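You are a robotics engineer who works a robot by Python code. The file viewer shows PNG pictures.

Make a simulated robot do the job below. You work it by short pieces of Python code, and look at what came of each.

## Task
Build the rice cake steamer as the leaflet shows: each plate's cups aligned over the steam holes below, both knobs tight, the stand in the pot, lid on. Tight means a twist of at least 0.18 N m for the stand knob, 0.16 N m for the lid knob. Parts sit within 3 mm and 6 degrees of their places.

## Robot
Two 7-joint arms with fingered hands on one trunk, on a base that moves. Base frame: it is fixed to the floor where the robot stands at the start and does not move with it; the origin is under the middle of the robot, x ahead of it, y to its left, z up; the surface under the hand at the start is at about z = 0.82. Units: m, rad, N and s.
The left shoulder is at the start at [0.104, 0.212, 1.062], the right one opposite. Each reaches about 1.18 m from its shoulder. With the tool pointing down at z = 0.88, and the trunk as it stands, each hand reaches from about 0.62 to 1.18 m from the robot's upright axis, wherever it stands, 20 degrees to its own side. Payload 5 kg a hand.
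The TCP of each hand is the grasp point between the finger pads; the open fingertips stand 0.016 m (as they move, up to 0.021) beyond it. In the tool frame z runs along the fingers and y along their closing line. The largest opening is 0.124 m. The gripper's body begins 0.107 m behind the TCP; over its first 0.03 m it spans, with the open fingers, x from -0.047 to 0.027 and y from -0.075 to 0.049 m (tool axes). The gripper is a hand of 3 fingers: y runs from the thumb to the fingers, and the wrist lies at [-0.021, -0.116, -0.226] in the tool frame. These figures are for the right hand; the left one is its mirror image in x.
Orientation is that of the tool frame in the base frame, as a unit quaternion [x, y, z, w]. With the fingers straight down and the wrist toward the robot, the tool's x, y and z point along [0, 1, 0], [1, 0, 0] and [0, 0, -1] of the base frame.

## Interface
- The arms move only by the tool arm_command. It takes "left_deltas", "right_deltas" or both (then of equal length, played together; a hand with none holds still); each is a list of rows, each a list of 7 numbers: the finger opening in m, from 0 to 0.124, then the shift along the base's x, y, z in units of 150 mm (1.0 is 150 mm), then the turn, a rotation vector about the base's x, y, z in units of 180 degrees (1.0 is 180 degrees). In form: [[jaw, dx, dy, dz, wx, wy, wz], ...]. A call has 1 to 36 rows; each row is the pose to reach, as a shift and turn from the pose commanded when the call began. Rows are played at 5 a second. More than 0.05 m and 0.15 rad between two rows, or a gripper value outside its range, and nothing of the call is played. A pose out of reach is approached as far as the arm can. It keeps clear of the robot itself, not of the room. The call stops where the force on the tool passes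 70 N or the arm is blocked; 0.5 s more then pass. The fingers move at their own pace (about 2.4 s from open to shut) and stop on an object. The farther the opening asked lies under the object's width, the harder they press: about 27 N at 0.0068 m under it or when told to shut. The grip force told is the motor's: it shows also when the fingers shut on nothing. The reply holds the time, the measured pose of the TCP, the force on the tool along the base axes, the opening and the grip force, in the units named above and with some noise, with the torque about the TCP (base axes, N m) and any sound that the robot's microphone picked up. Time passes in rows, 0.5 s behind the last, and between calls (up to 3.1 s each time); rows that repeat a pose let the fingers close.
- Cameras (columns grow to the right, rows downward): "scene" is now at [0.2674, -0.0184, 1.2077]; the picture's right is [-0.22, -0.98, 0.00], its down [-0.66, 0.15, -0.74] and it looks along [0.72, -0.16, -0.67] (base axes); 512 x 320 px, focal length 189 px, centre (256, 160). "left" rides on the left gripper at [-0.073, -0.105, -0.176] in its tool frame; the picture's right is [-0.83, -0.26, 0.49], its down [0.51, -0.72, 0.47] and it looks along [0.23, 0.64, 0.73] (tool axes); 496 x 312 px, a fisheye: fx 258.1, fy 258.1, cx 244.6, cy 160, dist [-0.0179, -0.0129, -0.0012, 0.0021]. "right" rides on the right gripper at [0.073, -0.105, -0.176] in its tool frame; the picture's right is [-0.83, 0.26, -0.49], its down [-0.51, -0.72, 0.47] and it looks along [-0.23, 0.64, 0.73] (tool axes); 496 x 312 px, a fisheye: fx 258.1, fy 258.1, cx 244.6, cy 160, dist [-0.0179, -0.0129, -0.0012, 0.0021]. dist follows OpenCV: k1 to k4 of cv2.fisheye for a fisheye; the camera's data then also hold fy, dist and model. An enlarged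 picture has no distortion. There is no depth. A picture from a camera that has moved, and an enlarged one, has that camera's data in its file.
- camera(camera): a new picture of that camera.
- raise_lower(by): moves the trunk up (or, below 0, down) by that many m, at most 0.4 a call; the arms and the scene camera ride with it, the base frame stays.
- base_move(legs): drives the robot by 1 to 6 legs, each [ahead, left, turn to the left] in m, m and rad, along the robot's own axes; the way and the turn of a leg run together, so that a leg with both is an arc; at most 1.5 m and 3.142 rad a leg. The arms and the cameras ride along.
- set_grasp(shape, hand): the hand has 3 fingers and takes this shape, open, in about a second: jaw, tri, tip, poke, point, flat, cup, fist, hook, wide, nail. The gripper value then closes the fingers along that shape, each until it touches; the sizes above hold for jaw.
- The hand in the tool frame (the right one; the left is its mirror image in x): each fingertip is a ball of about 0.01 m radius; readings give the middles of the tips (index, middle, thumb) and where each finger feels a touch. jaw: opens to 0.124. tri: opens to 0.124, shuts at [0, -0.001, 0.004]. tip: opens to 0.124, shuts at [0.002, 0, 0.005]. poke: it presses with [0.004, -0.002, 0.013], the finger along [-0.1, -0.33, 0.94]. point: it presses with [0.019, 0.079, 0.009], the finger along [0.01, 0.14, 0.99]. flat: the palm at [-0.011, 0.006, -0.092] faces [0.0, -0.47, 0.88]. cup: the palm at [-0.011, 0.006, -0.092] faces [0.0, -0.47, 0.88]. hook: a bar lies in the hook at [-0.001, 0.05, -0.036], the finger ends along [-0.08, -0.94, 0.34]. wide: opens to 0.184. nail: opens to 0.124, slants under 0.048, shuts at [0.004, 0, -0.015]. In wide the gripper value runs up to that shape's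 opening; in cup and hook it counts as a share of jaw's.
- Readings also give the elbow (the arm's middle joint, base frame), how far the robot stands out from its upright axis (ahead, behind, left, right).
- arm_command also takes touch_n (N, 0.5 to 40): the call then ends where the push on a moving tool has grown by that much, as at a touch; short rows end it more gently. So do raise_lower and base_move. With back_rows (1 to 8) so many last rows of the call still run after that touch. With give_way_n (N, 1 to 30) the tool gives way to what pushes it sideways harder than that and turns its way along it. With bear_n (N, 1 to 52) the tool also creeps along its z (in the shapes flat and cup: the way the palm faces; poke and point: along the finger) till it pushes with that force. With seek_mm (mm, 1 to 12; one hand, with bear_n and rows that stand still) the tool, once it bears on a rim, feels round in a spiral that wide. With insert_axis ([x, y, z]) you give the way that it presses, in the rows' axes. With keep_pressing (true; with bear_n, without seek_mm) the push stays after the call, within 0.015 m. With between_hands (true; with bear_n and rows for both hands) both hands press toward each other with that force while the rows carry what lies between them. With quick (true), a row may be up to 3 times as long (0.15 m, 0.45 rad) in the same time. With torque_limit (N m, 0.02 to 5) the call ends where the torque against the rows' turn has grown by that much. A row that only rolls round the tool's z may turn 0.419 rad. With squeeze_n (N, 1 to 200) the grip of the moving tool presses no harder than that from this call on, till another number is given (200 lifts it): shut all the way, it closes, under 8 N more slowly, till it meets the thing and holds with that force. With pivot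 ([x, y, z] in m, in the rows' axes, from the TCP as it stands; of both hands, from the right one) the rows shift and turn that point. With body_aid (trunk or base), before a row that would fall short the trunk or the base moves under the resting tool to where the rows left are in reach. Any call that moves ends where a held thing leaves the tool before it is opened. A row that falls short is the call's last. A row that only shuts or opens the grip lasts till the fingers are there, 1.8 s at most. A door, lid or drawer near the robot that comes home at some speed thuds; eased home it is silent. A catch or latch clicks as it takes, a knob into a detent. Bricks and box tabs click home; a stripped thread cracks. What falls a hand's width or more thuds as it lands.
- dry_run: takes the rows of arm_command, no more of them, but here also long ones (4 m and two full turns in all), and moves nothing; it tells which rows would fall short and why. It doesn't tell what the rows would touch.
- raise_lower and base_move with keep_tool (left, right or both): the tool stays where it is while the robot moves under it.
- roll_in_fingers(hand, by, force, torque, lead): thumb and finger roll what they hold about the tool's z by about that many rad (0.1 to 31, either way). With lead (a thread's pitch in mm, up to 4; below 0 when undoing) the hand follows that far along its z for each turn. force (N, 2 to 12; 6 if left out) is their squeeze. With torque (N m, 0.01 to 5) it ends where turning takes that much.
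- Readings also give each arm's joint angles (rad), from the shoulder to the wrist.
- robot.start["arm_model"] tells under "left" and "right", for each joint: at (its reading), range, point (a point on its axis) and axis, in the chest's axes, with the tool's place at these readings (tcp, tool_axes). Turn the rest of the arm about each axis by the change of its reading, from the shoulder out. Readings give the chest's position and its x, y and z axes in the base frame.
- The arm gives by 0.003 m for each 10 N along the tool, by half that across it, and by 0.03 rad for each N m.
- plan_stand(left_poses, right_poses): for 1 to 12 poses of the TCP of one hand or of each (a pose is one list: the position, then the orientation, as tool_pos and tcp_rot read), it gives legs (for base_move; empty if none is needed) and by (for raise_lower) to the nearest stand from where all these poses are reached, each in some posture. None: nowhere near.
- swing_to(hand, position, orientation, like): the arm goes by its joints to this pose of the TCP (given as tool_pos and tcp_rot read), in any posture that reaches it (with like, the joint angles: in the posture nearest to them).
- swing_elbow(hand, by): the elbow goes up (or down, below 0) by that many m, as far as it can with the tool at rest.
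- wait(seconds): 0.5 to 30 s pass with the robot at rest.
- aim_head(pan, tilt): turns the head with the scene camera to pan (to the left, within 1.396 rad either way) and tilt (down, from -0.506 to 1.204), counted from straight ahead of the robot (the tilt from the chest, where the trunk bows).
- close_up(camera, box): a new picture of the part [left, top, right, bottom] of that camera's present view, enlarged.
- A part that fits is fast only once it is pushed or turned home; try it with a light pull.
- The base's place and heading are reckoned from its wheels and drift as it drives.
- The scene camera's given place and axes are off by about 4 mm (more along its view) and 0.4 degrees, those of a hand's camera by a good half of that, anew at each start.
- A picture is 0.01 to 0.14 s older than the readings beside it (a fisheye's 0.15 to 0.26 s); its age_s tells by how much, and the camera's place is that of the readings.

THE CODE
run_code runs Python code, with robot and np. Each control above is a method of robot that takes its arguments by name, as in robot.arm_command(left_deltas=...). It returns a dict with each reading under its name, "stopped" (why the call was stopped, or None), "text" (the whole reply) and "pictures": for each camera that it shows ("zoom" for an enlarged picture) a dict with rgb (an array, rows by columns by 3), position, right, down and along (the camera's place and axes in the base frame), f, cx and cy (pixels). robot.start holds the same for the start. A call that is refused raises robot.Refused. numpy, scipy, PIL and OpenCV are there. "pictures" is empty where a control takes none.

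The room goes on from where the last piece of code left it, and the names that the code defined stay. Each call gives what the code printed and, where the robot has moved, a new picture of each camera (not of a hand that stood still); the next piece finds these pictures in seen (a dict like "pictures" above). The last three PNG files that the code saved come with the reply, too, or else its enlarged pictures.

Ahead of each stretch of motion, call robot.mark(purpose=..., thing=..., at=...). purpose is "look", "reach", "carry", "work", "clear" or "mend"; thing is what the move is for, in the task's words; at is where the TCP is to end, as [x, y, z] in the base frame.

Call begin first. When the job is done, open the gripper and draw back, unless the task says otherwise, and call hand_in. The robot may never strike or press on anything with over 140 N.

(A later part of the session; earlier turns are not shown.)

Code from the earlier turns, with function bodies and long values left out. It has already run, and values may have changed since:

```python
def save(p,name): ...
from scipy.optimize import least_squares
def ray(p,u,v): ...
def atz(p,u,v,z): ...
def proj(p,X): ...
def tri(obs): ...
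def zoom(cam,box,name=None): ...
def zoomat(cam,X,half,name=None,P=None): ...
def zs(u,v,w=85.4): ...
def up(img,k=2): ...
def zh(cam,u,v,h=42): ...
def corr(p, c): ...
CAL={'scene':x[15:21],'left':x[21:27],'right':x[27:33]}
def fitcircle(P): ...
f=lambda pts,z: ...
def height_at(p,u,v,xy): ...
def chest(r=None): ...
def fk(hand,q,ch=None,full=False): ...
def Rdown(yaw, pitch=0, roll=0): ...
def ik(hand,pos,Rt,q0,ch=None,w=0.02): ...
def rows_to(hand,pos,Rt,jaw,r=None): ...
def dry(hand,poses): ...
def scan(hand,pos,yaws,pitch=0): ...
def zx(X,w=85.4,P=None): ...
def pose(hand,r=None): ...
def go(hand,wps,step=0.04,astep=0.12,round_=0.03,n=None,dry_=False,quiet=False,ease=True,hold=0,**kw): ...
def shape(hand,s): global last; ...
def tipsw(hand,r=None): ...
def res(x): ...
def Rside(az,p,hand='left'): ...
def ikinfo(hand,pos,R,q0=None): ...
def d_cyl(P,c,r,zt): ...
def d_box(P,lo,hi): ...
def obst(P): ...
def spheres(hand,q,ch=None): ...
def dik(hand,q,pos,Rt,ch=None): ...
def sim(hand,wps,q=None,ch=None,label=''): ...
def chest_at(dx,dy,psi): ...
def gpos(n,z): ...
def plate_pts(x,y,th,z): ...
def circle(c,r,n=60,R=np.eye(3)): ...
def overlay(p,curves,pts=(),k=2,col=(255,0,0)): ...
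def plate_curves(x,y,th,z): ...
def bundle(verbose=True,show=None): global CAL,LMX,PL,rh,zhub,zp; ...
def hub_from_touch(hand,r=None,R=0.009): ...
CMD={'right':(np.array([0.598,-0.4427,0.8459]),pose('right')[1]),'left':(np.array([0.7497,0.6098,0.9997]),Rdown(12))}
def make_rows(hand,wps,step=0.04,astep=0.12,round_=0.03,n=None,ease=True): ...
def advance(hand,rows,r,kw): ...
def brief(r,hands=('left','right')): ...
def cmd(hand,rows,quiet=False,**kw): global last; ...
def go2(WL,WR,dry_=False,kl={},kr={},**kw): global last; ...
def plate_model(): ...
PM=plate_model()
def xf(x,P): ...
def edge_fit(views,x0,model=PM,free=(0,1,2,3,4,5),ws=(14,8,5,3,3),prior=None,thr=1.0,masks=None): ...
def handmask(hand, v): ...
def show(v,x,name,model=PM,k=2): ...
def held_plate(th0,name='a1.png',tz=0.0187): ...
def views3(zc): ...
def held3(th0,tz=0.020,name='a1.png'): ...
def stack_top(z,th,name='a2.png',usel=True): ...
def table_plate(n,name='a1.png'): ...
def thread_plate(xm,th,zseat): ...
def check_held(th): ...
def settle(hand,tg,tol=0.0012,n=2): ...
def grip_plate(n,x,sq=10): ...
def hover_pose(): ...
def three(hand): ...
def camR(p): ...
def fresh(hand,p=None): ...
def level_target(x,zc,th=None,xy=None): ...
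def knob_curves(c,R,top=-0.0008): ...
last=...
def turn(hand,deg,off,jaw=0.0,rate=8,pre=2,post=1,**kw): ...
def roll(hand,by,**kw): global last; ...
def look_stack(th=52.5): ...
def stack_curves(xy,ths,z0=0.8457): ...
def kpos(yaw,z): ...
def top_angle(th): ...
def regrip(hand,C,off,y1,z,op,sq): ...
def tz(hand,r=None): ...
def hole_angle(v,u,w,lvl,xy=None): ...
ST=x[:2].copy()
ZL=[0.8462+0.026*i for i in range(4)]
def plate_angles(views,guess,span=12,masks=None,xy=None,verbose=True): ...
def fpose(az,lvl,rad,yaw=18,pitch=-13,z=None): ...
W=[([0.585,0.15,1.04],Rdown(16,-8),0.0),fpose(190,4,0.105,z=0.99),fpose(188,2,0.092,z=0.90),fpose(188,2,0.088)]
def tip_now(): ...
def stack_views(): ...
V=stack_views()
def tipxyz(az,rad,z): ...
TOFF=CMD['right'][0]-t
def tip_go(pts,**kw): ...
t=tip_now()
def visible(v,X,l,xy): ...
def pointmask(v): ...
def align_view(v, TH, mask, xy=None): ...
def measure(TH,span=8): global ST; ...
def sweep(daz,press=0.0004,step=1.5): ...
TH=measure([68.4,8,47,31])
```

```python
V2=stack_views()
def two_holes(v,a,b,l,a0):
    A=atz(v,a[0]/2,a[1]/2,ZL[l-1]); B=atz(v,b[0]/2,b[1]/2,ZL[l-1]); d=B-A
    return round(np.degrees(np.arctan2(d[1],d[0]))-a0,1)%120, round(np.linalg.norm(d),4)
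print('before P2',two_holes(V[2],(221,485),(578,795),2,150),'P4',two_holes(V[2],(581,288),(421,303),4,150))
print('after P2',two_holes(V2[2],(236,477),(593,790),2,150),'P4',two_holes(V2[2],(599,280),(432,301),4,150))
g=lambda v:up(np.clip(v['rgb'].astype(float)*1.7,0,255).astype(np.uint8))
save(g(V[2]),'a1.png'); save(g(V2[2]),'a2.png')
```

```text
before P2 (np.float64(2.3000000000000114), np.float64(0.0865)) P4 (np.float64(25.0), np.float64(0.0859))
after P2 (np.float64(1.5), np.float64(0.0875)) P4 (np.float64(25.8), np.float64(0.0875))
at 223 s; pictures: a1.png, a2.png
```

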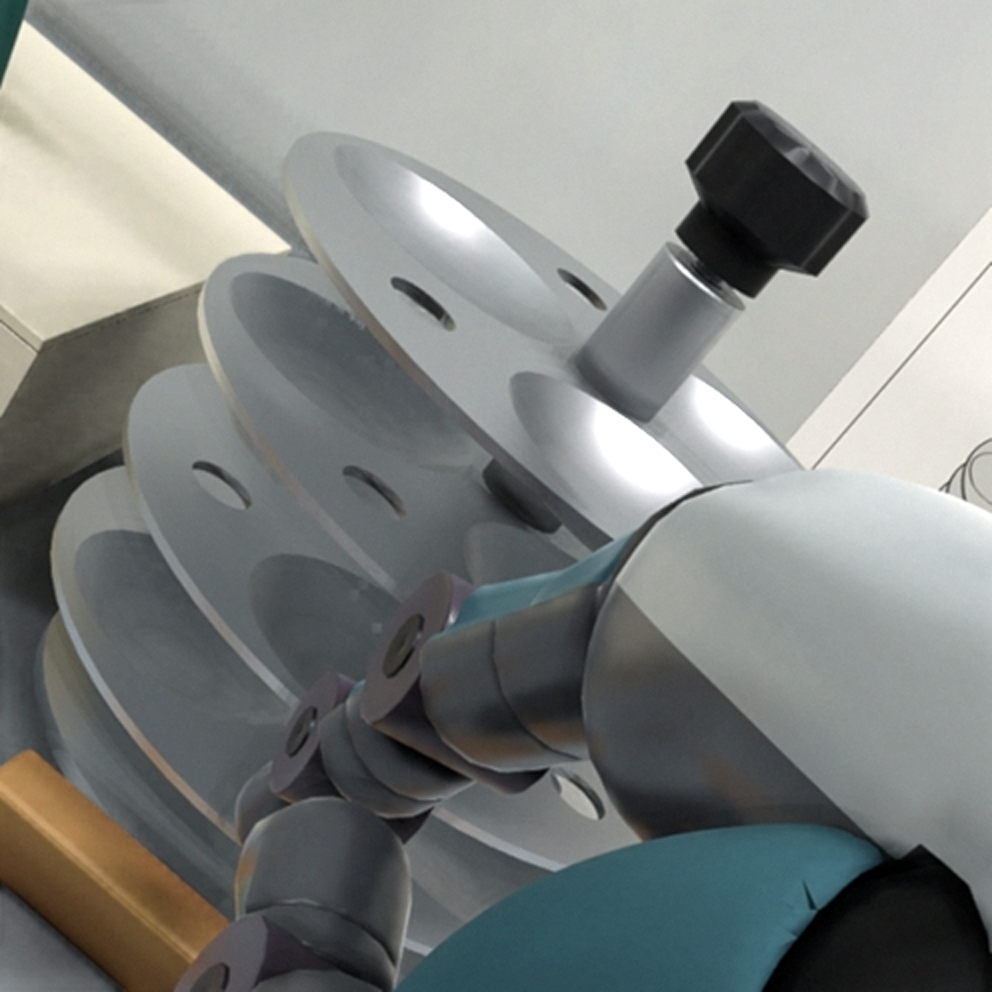

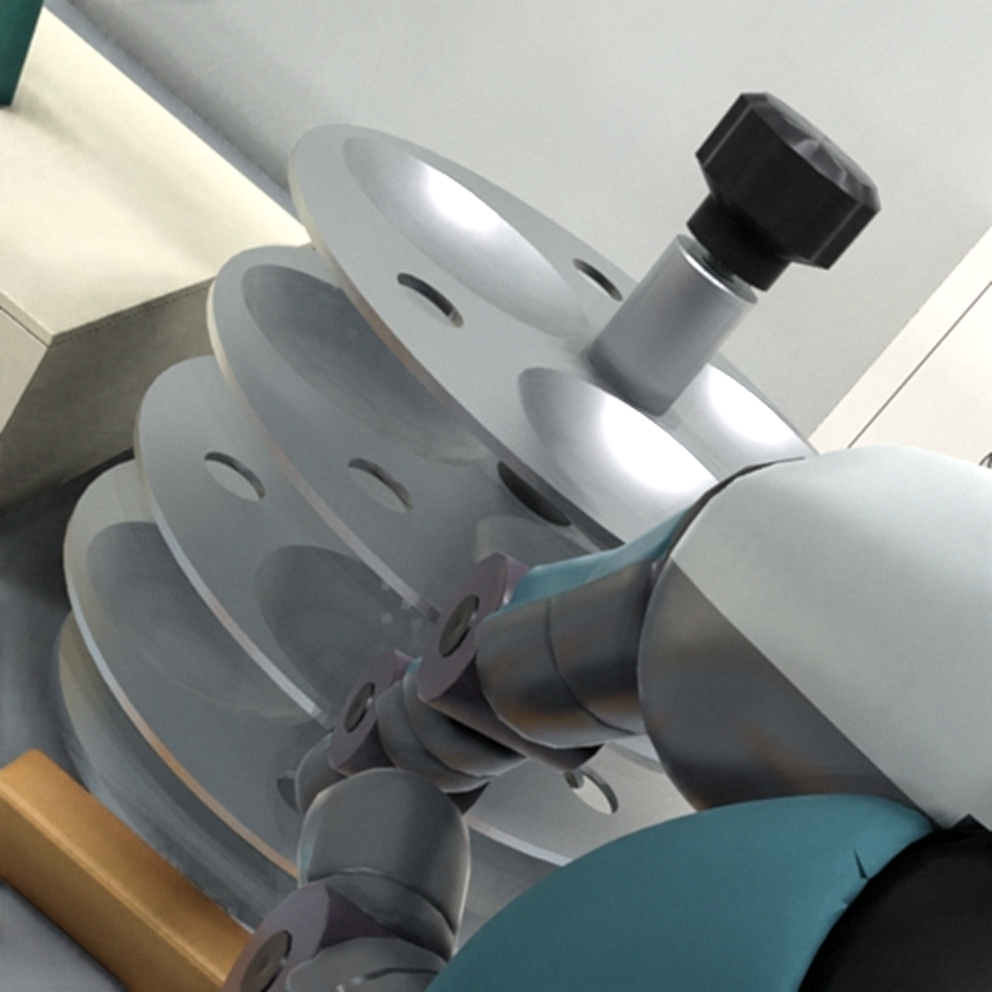

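```python
def sweep(daz,press=0.0004,step=1.5,hold=2,pre=2):
    t=tip_now(); d=t[:2]-ST; r0=np.linalg.norm(d); a0=np.degrees(np.arctan2(d[1],d[0])); n=max(int(abs(daz)/step),2)
    P=[tipxyz(a0,r0-press*k/pre,t[2]) for k in range(1,pre+1)]+[tipxyz(a0+daz*k/n,r0-press,t[2]) for k in range(1,n+1)]; P+=[P[-1]]*hold
    rows=[[0.0]+[float(v) for v in (p-t)/0.15]+[0,0,0] for p in P]
    r=cmd('right',rows); tip_now()
def top_left(th):
    global ST
    V=stack_views()
    x,n,N=edge_fit([V[1]],np.r_[ST,ZL[3],0,0,np.radians(th)],free=(0,1,2,5),masks=[handmask('left',V[1])],ws=(30,20,14,8,5,3,3)); print('top from left cam',x[:3],round(np.degrees(x[5]),1),n,N)
    if n>0.6*N: ST=x[:2].copy()
    save(g(V[2]),'a1.png'); save(overlay(V[1],[xf(x,PM[0])]),'a2.png'); return V
sweep(5.5,press=0.0015)
V2=top_left(28)
```

```text
tip r 0.0786 az 193.1 z 0.8708
t 225.0 stopped: None
right [0.6123 0.3164 0.8542] err [ 0.4 -0.4 -0.8] yaw/tilts [ 18.5 -12.7   3.7] F [-1.7, -0.3, -1.8] T [0.0, -0.04, -0.01] w 0.1191 g 0.1
   tips [[0.0185, 0.077, 0.0001], [-0.0128, -0.0083, -0.0705], [0.0237, 0.0373, -0.0326]] q [1.93, 0.0, -1.813, 1.815, -2.662, 1.424, -1.447] elbow [0.5481, -0.1774, 1.1413]
  > left_mean force: [-0.04, -0.12, -0.01]
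  > right_mean force: [-0.61, -0.09, -0.09]
  > right_touch: [[0.0192, 0.0861, 0.002], -, -]
  > right joints allow a turn about the tool's z of: [2.967, -1.222]
tip r 0.0789 az 198.7 z 0.8702
top from left cam [0.7526 0.3839 0.9228] 28.5 290 353
at 225 s; pictures: scene, right, a1.png, a2.png
```

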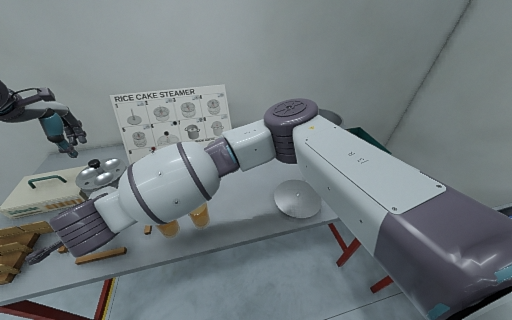

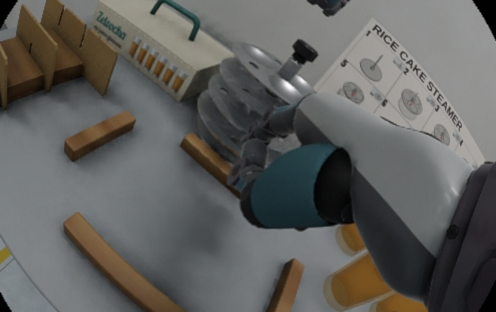

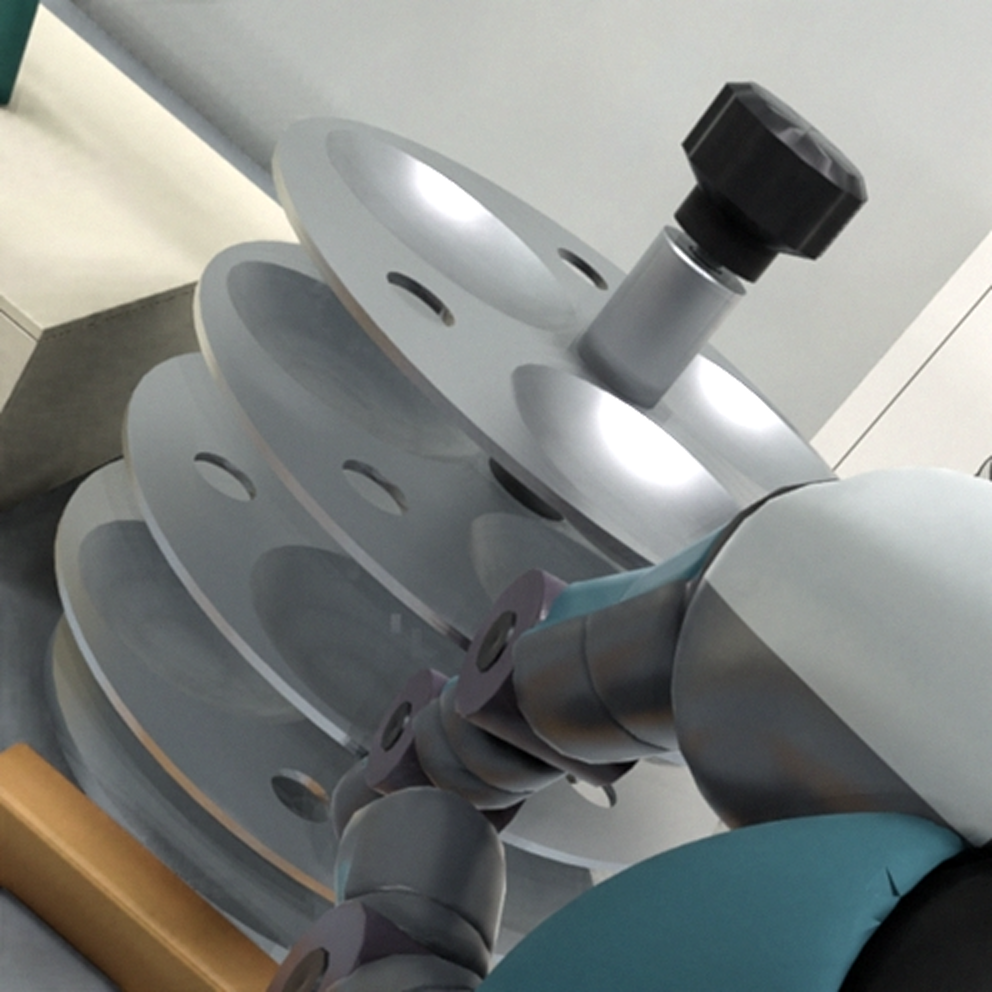

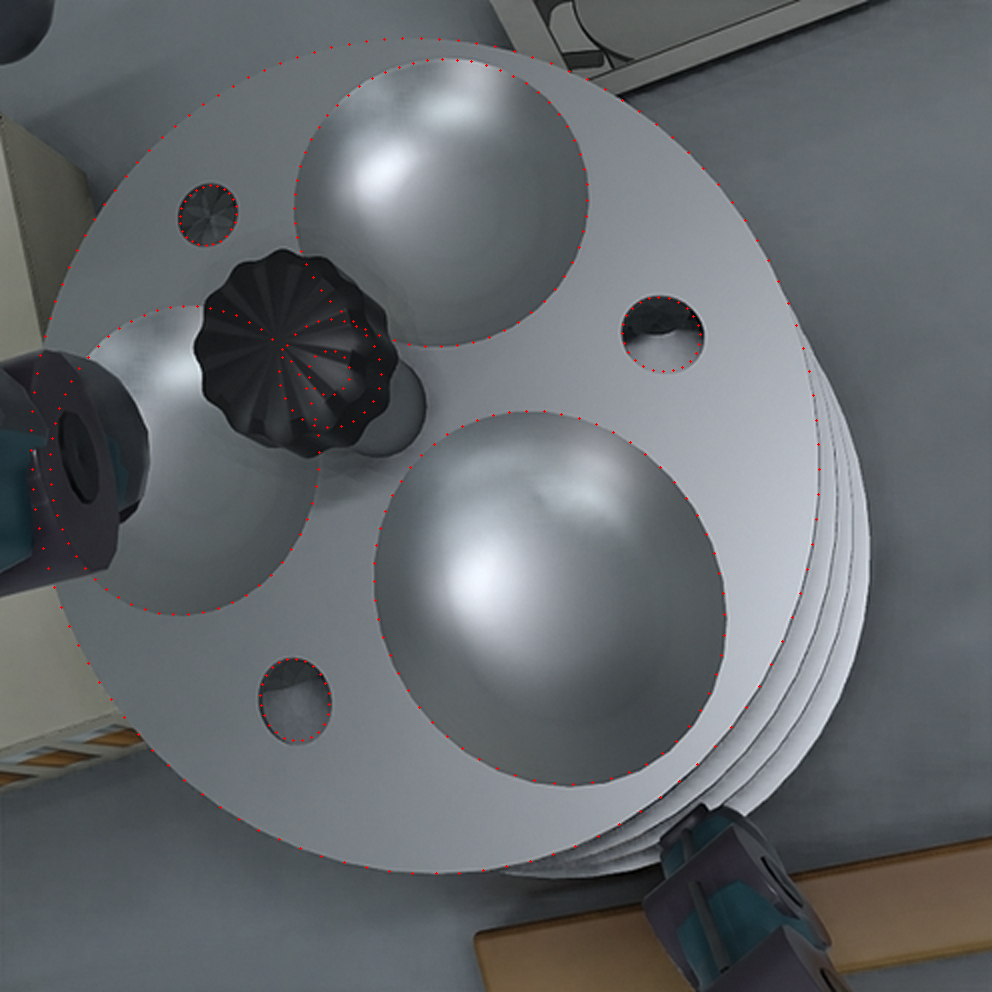

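```python
def solve_angles(v,holes,TH,th4=None,hub=None):
    def rr(y):
        o=[]
        for l,k,u,w in holes:
            a=np.radians(y[3+l-1]+120*k); X=np.r_[ST+0.05*np.array([np.cos(a),np.sin(a)]),ZL[l-1]]+y[:3]; o+=list(proj(v,X)[0]*2-[u,w])
        if hub: o+=list((proj(v,np.r_[ST,ZL[3]+0.024]+y[:3])[0]*2-hub)/2)
        if th4 is not None: o.append((y[6]-th4)*5)
        return np.r_[o,y[:3]/0.002,(y[3:]-TH)*0.02]
    s=least_squares(rr,np.r_[0,0,0,TH],x_scale=[.001]*3+[1]*4); print('shift',s.x[:3],'angles',np.round(s.x[3:],1),'steps',np.round(np.diff(s.x[3:])%120,1),'max res',np.abs(s.fun).max().round(1)); return list(s.x[3:])
TH=solve_angles(V2[2],[(4,0,582,269),(4,1,421,298),(3,1,374,486),(2,1,225,477),(2,2,592,786),(1,1,301,795)],[68,5,44,28.5],28.5,(706,261))
```

```text
shift [-0.0019 -0.0007  0.0009] angles [69.2  4.8 43.8 28.6] steps [ 55.6  38.9 104.8] max res 2.1
at 225 s; pictures: none, as the robot has not moved
```

```python
sweep(4.2,press=0.0005,pre=1,hold=0)
V2=top_left(32)
```

```text
tip r 0.0792 az 198.8 z 0.8702
t 226.0 stopped: None
right [0.6143 0.3121 0.8541] err [-0.1  0.5 -0.9] yaw/tilts [ 18.7 -12.7   3.5] F [-1.4, -0.9, -0.7] T [-0.02, 0.01, 0.01] w 0.1191 g 0.0
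   tips [[0.0185, 0.077, 0.0001], [-0.0128, -0.0083, -0.0705], [0.0237, 0.0373, -0.0326]] q [1.932, 0.012, -1.815, 1.822, -2.663, 1.419, -1.449] elbow [0.5505, -0.1812, 1.1418]
  > right_touch: [[0.02, 0.0851, 0.0018], -, -]
  > right joints allow a turn about the tool's z of: [5.411, -1.222]
tip r 0.0764 az 202.7 z 0.8698
top from left cam [0.7534 0.384  0.923 ] 32.0 288 355
at 226 s; pictures: scene, right, a1.png, a2.png
```

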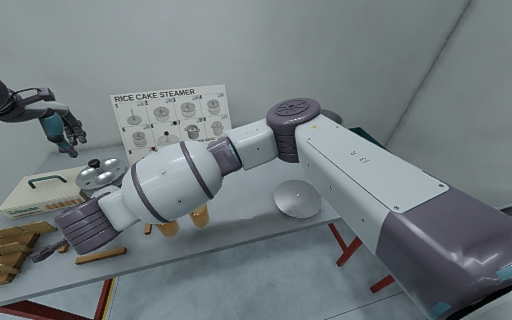

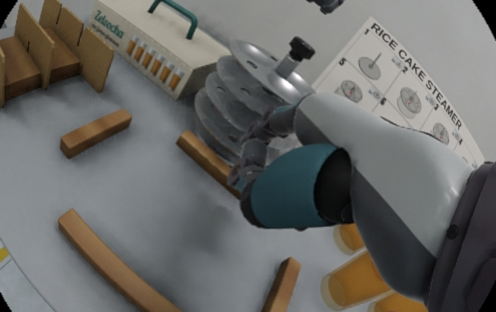

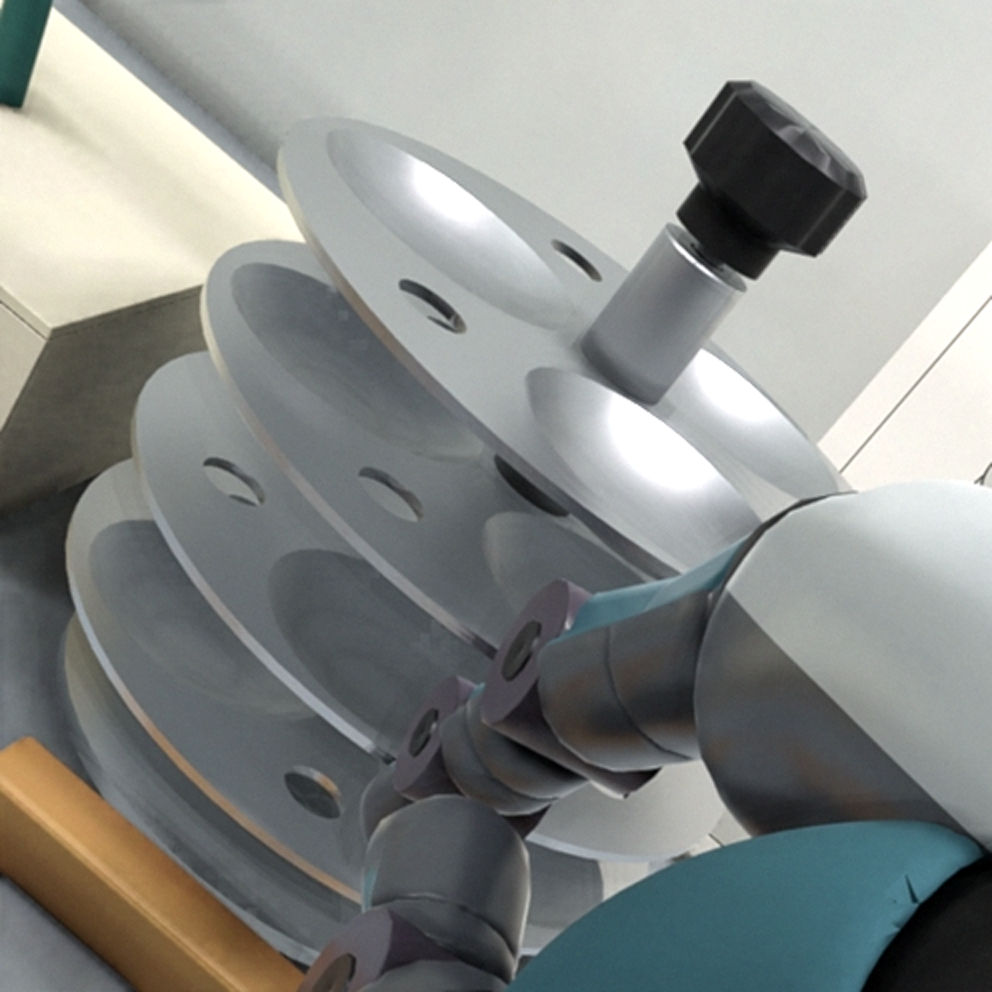

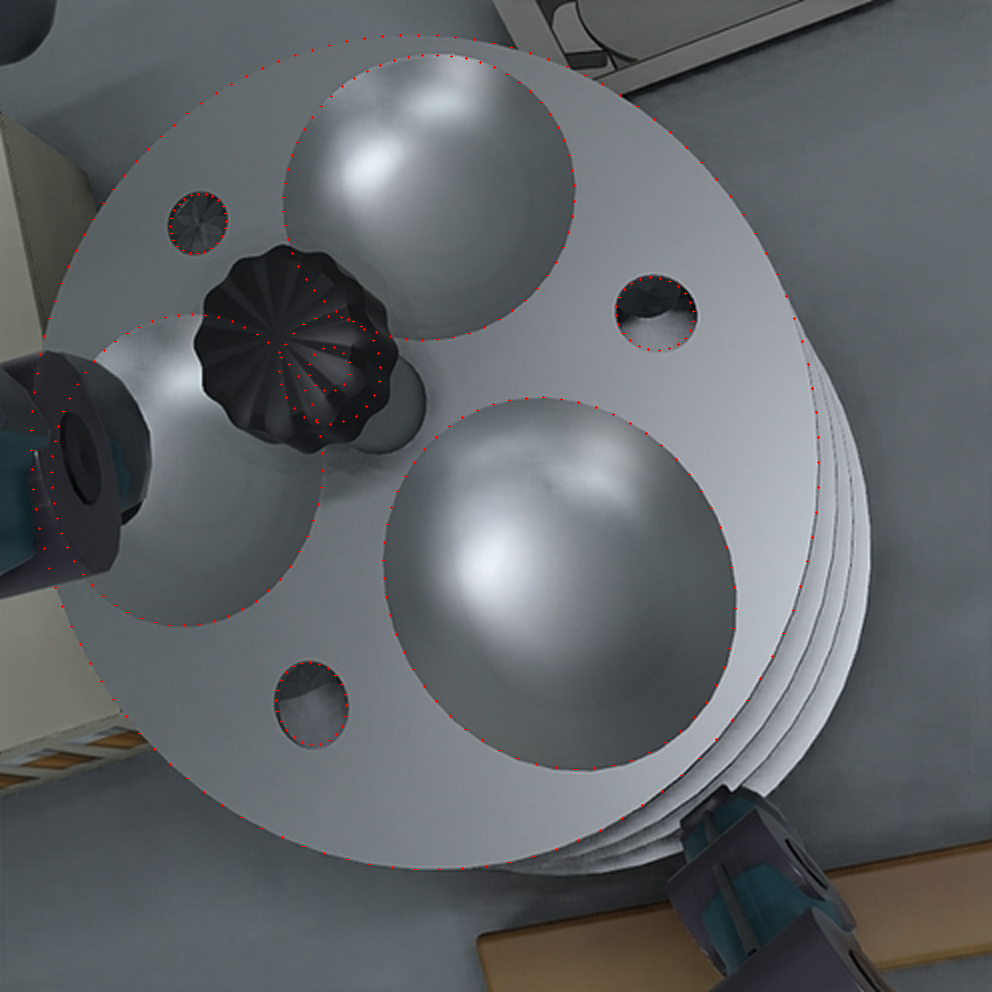

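```python
TH=solve_angles(V2[2],[(4,0,577,260),(4,1,432,306),(3,1,390,494),(2,1,235,481),(1,1,314,792)],[69,8,47,32],32.0,(707,258))
t=tip_now(); TOFF=CMD['right'][0]-t; print(TOFF)
r=tip_go([tipxyz(202,0.088,0.872),tipxyz(188,0.088,0.896),tipxyz(187,0.083,0.8965)],step=0.008,round_=0.003,quiet=True); t=tip_now()
TOFF=CMD['right'][0]-t
r=tip_go([tipxyz(187,0.0777,0.8965)],n=3,ease=False); t=tip_now()
sweep(16,press=0.0004,pre=1,hold=0,step=1.8)
V2=top_left(48)
```

```text
shift [ 0.0012 -0.0001  0.0005] angles [70.8  7.5 47.6 32.1] steps [ 56.7  40.  104.5] max res 1.9
tip r 0.0772 az 202.5 z 0.8698
[-0.0676 -0.0428 -0.0148]
tip r 0.0848 az 187.3 z 0.8976
t 229.1 stopped: None
right [0.6102 0.3329 0.8808] err [-0.1  0.5  0.2] yaw/tilts [ 18.7 -12.9   3.8] F [-1.7, -0.9, -0.1] T [0.01, -0.04, 0.03] w 0.1189 g 0.2
   tips [[0.0187, 0.0757, 0.0004], [-0.0128, -0.0083, -0.0705], [0.0237, 0.0373, -0.0326]] q [1.958, -0.028, -1.782, 1.805, -2.62, 1.445, -1.463] elbow [0.5483, -0.1622, 1.1543]
  > right_touch: [[0.0137, 0.0857, 0.0029], -, -]
  > right joints allow a turn about the tool's z of: [5.411, -1.222]
tip r 0.0796 az 186.6 z 0.8961
tip r 0.0796 az 186.6 z 0.8961
t 231.4 stopped: None
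right [0.6158 0.3113 0.8797] err [-0.5  0.2 -0.9] yaw/tilts [ 18.5 -12.7   3.7] F [-0.2, -1.7, 0.2] T [0.02, 0.01, -0.01] w 0.0 g 0.1
   tips [[0.0183, 0.0771, 0.0], [-0.0128, -0.0083, -0.0705], [0.0237, 0.0373, -0.0326]] q [1.963, 0.019, -1.789, 1.841, -2.625, 1.433, -1.463] elbow [0.5523, -0.185, 1.1609]
  > right_touch: [[0.0173, 0.0877, 0.0018], -, -]
  > right joints allow a turn about the tool's z of: [5.411, -1.222]
tip r 0.0782 az 203.6 z 0.8954
top from left cam [0.7563 0.3847 0.9229] 49.7 289 351
at 231 s; pictures: scene, right, a1.png, a2.png
```

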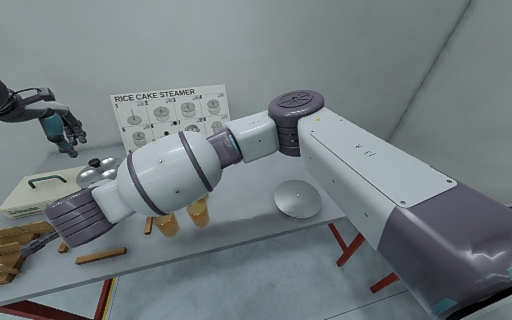

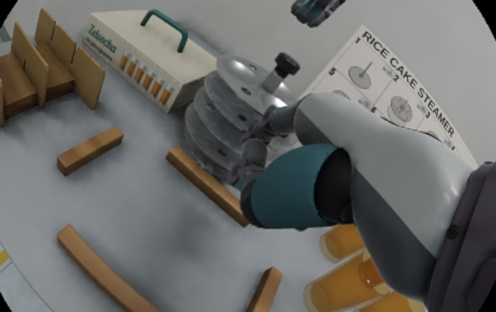

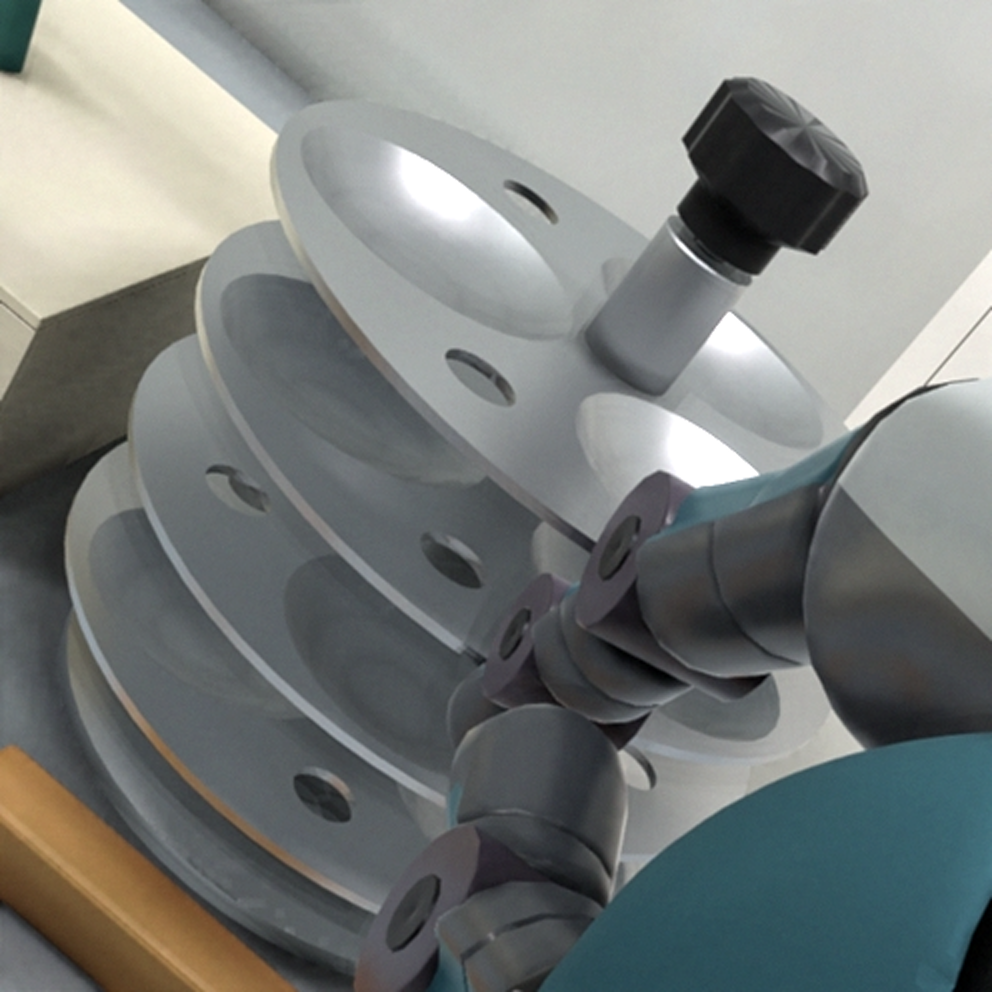

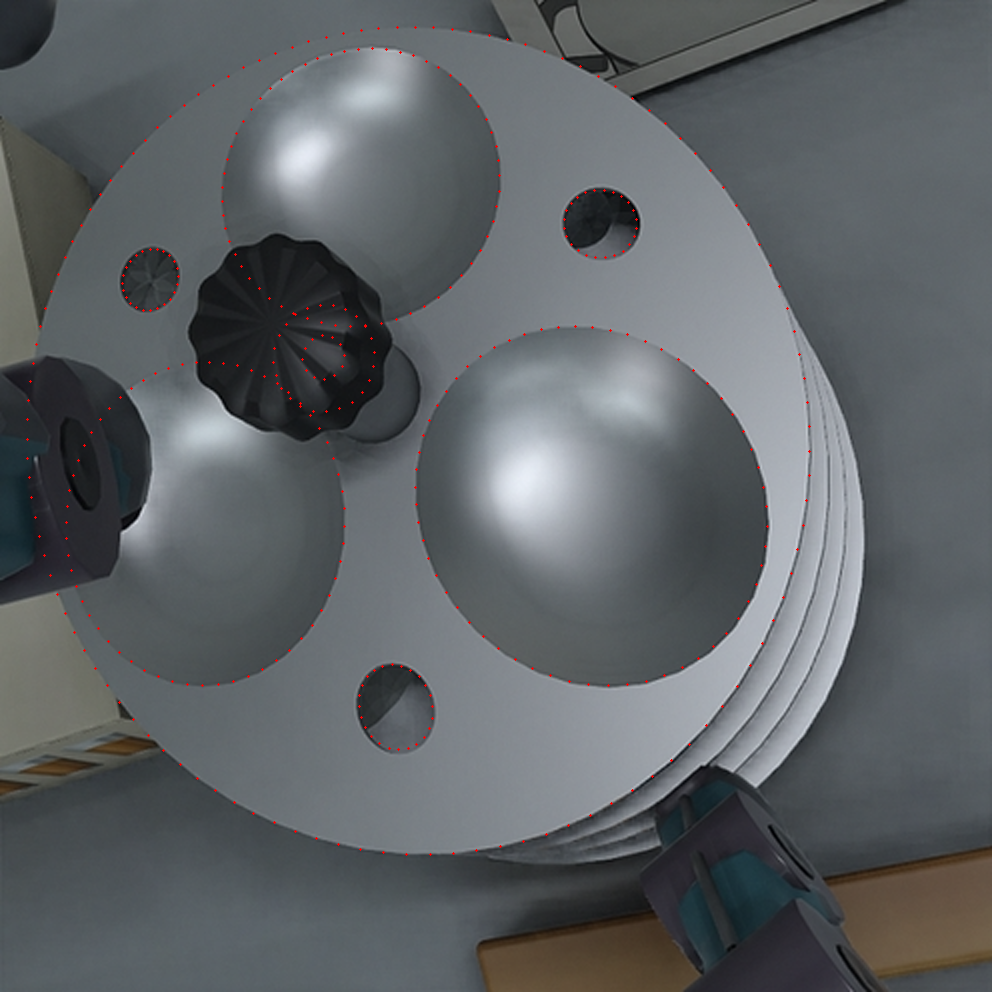

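```python
TH=solve_angles(V2[2],[(4,0,530,202),(4,1,480,377),(3,1,452,560),(2,1,238,488),(2,2,628,764),(1,1,324,794)],[71,9,65,49.7],49.7,(711,253))
```

```text
shift [-0.0004 -0.0002  0.0001] angles [73.1 13.8 65.2 49.7] steps [ 60.8  51.4 104.5] max res 1.4
at 231 s; pictures: none, as the robot has not moved
```

```python
sweep(14,press=0.0017,pre=1,hold=0,step=2.4)
V2=top_left(65)
```

```text
tip r 0.0812 az 203.2 z 0.8954
t 233.0 stopped: None
right [0.627  0.2956 0.8803] err [-0.6  0.6 -0.3] yaw/tilts [ 18.5 -12.7   3.7] F [-1.0, 0.2, -0.2] T [0.04, -0.04, 0.04] w 0.1189 g 0.0
   tips [[0.0175, 0.0765, 0.0014], [-0.0128, -0.0083, -0.0705], [0.0237, 0.0373, -0.0326]] q [1.969, 0.054, -1.792, 1.852, -2.627, 1.41, -1.471] elbow [0.5552, -0.202, 1.1607]
  > right_touch: [[0.0196, 0.0859, 0.0008], -, -]
  > right joints allow a turn about the tool's z of: [5.411, -1.222]
tip r 0.0805 az 217.0 z 0.8945
top from left cam [0.7566 0.3847 0.9229] 63.2 291 354
at 233 s; pictures: scene, right, a1.png, a2.png
```

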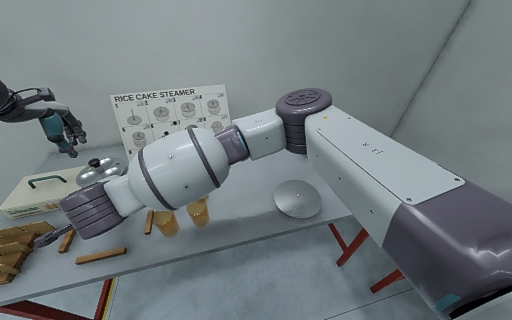

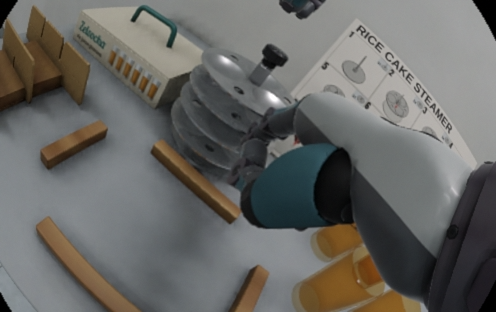

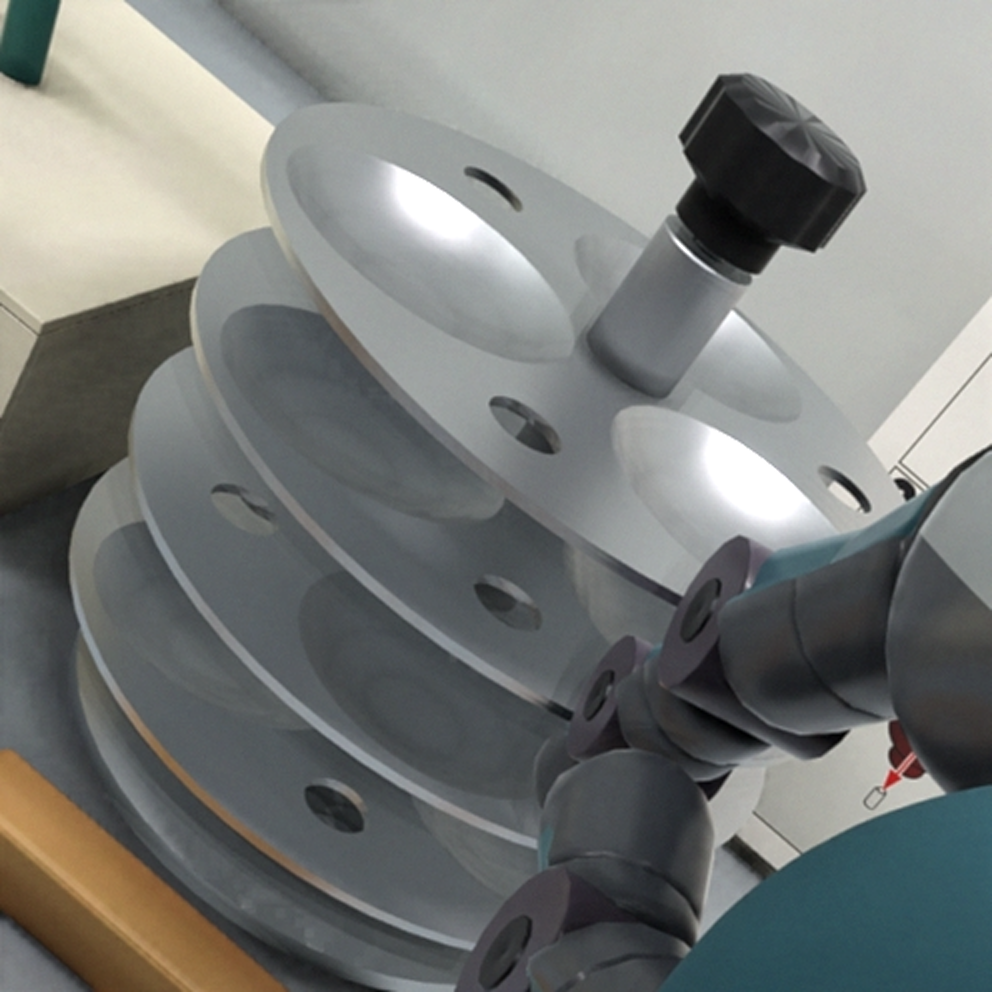

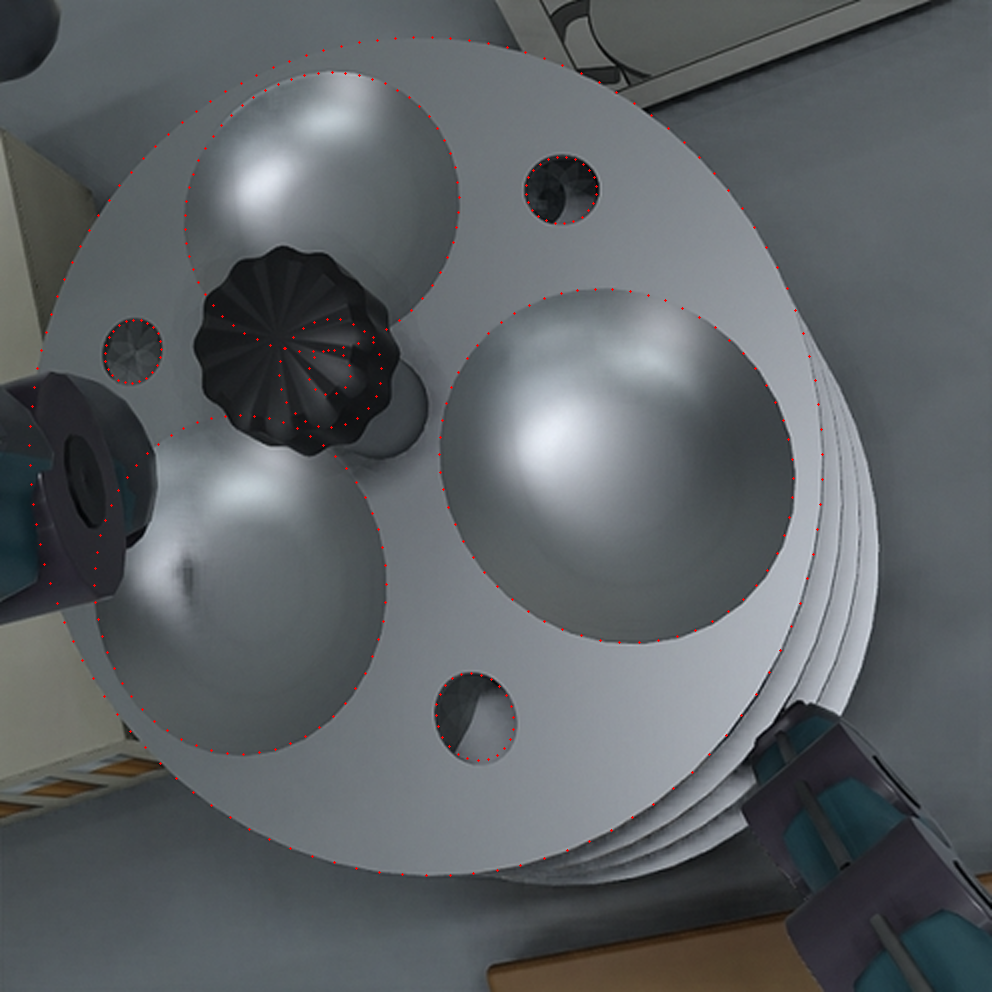

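```python
TH=solve_angles(V2[2],[(4,0,494,189),(4,1,525,426),(4,2,845,489),(3,1,507,603),(2,1,245,509),(1,1,335,805)],[74,18,78,63.2],63.2,(711,253))
t=tip_now(); TOFF=CMD['right'][0]-t
r=tip_go([tipxyz(217,0.089,0.897),tipxyz(222,0.089,0.921),tipxyz(222,0.084,0.9225)],step=0.008,round_=0.003,quiet=True); t=tip_now()
TOFF=CMD['right'][0]-t
r=tip_go([tipxyz(222,0.0783,0.9225)],n=3,ease=False); t=tip_now()
sweep(-38,press=0.0005,pre=1,hold=0,step=3.5)
V2=top_left(24)
```

```text
shift [-0.001  -0.0003  0.0011] angles [75.  19.2 78.9 63.3] steps [ 64.1  59.7 104.5] max res 2.1
tip r 0.0808 az 216.8 z 0.8945
tip r 0.0831 az 222.0 z 0.9230
t 235.9 stopped: None
right [0.6328 0.2895 0.906 ] err [-0.5 -1.  -2.1] yaw/tilts [ 18.5 -12.7   3.7] F [-1.5, -2.1, 0.3] T [0.02, -0.02, 0.0] w 0.1189 g 0.1
   tips [[0.0188, 0.0763, 0.0002], [-0.0128, -0.0083, -0.0705], [0.0237, 0.0373, -0.0326]] q [2.004, 0.068, -1.763, 1.868, -2.587, 1.417, -1.492] elbow [0.5538, -0.2084, 1.1774]
  > right_touch: [[0.0245, 0.0835, 0.0034], -, -]
  > right joints allow a turn about the tool's z of: [2.618, -1.222]
tip r 0.0789 az 222.6 z 0.9221
tip r 0.0789 az 222.6 z 0.9221
t 238.7 stopped: None
right [0.6145 0.3383 0.9063] err [ 1.2  0.7 -1.8] yaw/tilts [ 18.5 -12.7   3.7] F [-1.0, 0.1, -0.5] T [-0.01, 0.02, 0.01] w 0.0 g 0.0
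   tips [[0.0179, 0.0773, -0.0003], [-0.0128, -0.0083, -0.0705], [0.0237, 0.0373, -0.0326]] q [1.99, -0.033, -1.749, 1.805, -2.58, 1.457, -1.482] elbow [0.5516, -0.1595, 1.172]
  > right_touch: [[0.015, 0.0869, 0.0028], -, -]
  > right joints allow a turn about the tool's z of: [2.618, -1.222]
tip r 0.0775 az 184.7 z 0.9242
top from left cam [0.7591 0.3866 0.9224] 25.0 153 207
at 239 s; pictures: scene, right, a1.png, a2.png
```

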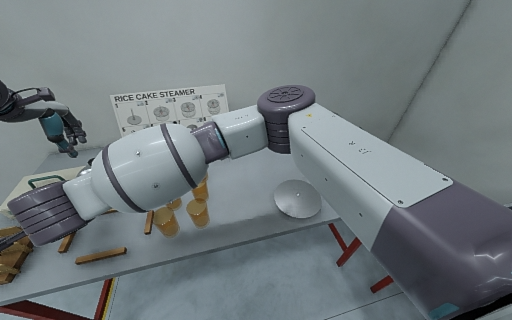

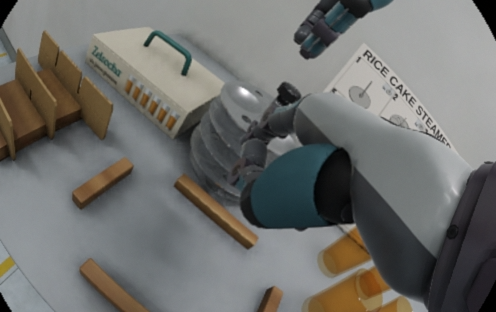

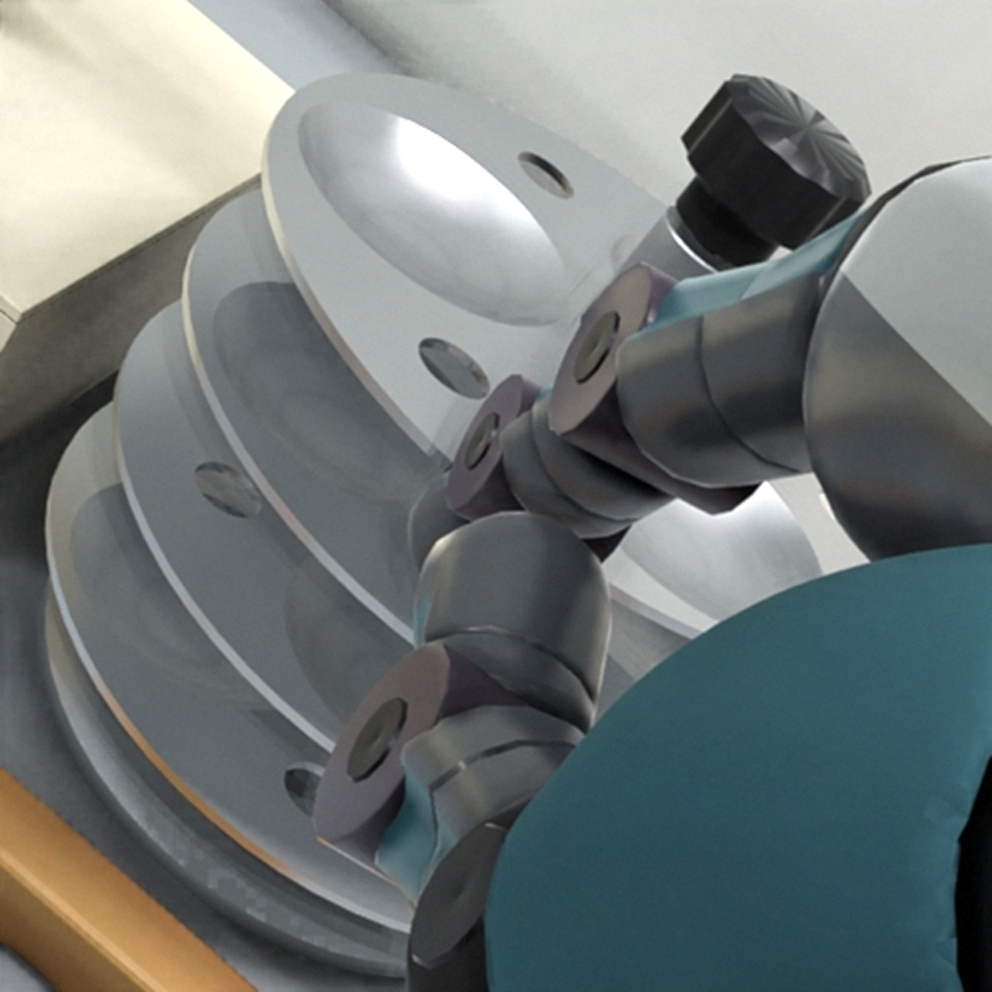

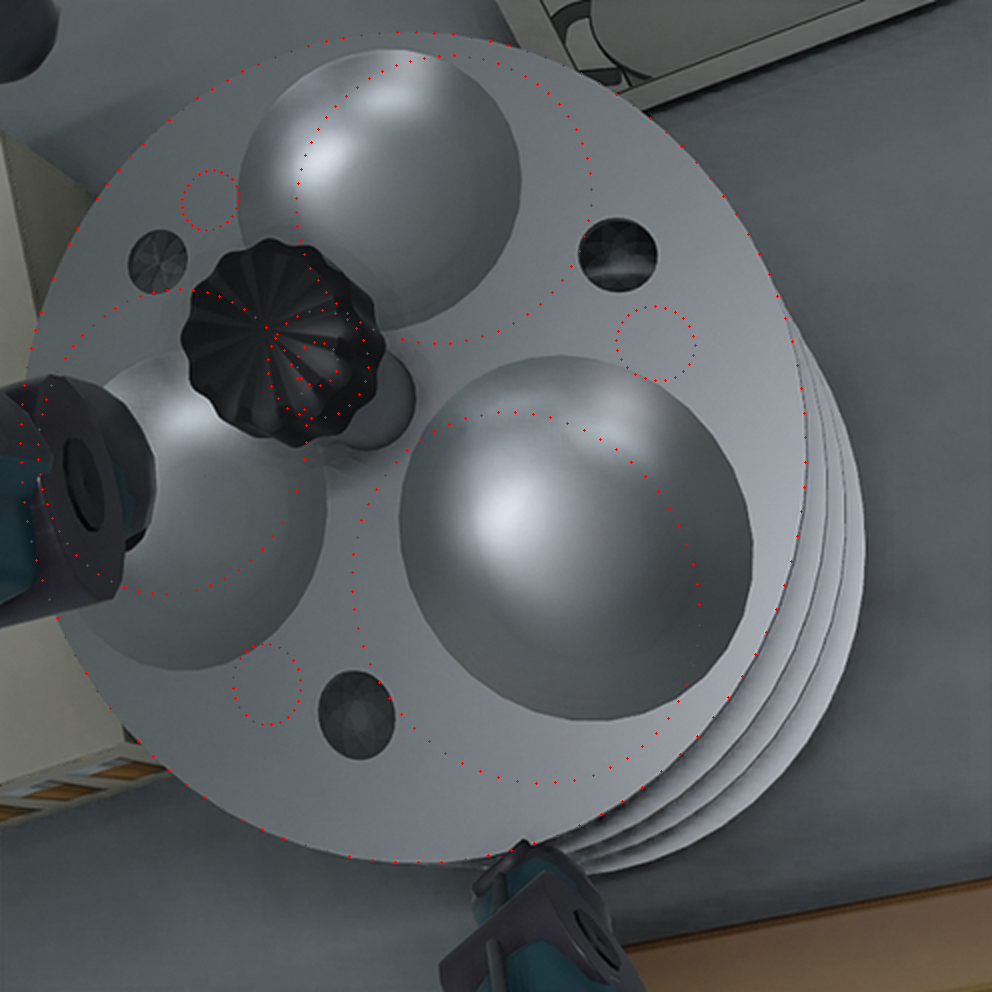

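```python
def top_left(ths):
    global ST
    V=stack_views(); best=None; m=handmask('left',V[1])
    for th in np.atleast_1d(ths):
        x,n,N=edge_fit([V[1]],np.r_[ST,ZL[3],0,0,np.radians(th)],free=(0,1,2,5),masks=[m],ws=(20,14,8,5,3,3))
        if best is None or n>best[1]: best=(x,n,N)
    x,n,N=best; print('top from left cam',x[:3],round(np.degrees(x[5]),1),n,N); ST=x[:2].copy()
    save(g(V[2]),'a1.png'); save(overlay(V[1],[xf(x,PM[0])]),'a2.png'); return V,np.degrees(x[5])
V2,t4=top_left([38,43,48])
solve_angles(V2[2],[(4,0,545,175),(4,1,454,368),(2,1,229,490),(1,1,312,788)],[74,18,75,t4],t4)
t=tip_now(); TOFF=CMD['right'][0]-t
r=tip_go([tipxyz(187,0.087,0.9235),tipxyz(200,0.088,0.9235),tipxyz(214,0.087,0.9235),tipxyz(216,0.083,0.9235)],step=0.012,round_=0.003,quiet=True); t=tip_now()
TOFF=CMD['right'][0]-t
r=tip_go([tipxyz(216,0.0783,0.9235)],n=3,ease=False,quiet=True); t=tip_now()
sweep(-20,press=0.0006,pre=1,hold=0,step=3.0)
V2,t4=top_left([t4-22,t4-16,t4-10,t4-4])
```

```text
top from left cam [0.759  0.3865 0.9229] 43.4 292 356
shift [0.0015 0.0026 0.0012] angles [72.6 17.4 75.  43.6] steps [64.8 57.6 88.6] max res 1.8
tip r 0.0800 az 185.9 z 0.9242
tip r 0.0825 az 215.5 z 0.9237
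tip r 0.0781 az 216.6 z 0.9248
tip r 0.0781 az 216.6 z 0.9248
t 243.8 stopped: None
right [0.6179 0.3243 0.9059] err [-0.1  1.  -1.4] yaw/tilts [ 18.5 -12.8   3.7] F [-0.7, -1.0, -0.3] T [0.03, 0.01, -0.02] w 0.1187 g 0.0
   tips [[0.019, 0.0783, -0.0007], [-0.0128, -0.0083, -0.0705], [0.0237, 0.0373, -0.0326]] q [1.995, -0.003, -1.758, 1.827, -2.583, 1.447, -1.478] elbow [0.5495, -0.1746, 1.1738]
  > right_touch: [[0.0136, 0.0873, 0.0015], -, -]
  > right joints allow a turn about the tool's z of: [2.618, -1.222]
tip r 0.0772 az 196.6 z 0.9225
top from left cam [0.7602 0.3866 0.9238] 21.2 258 352
at 244 s; pictures: scene, right, a1.png, a2.png
```

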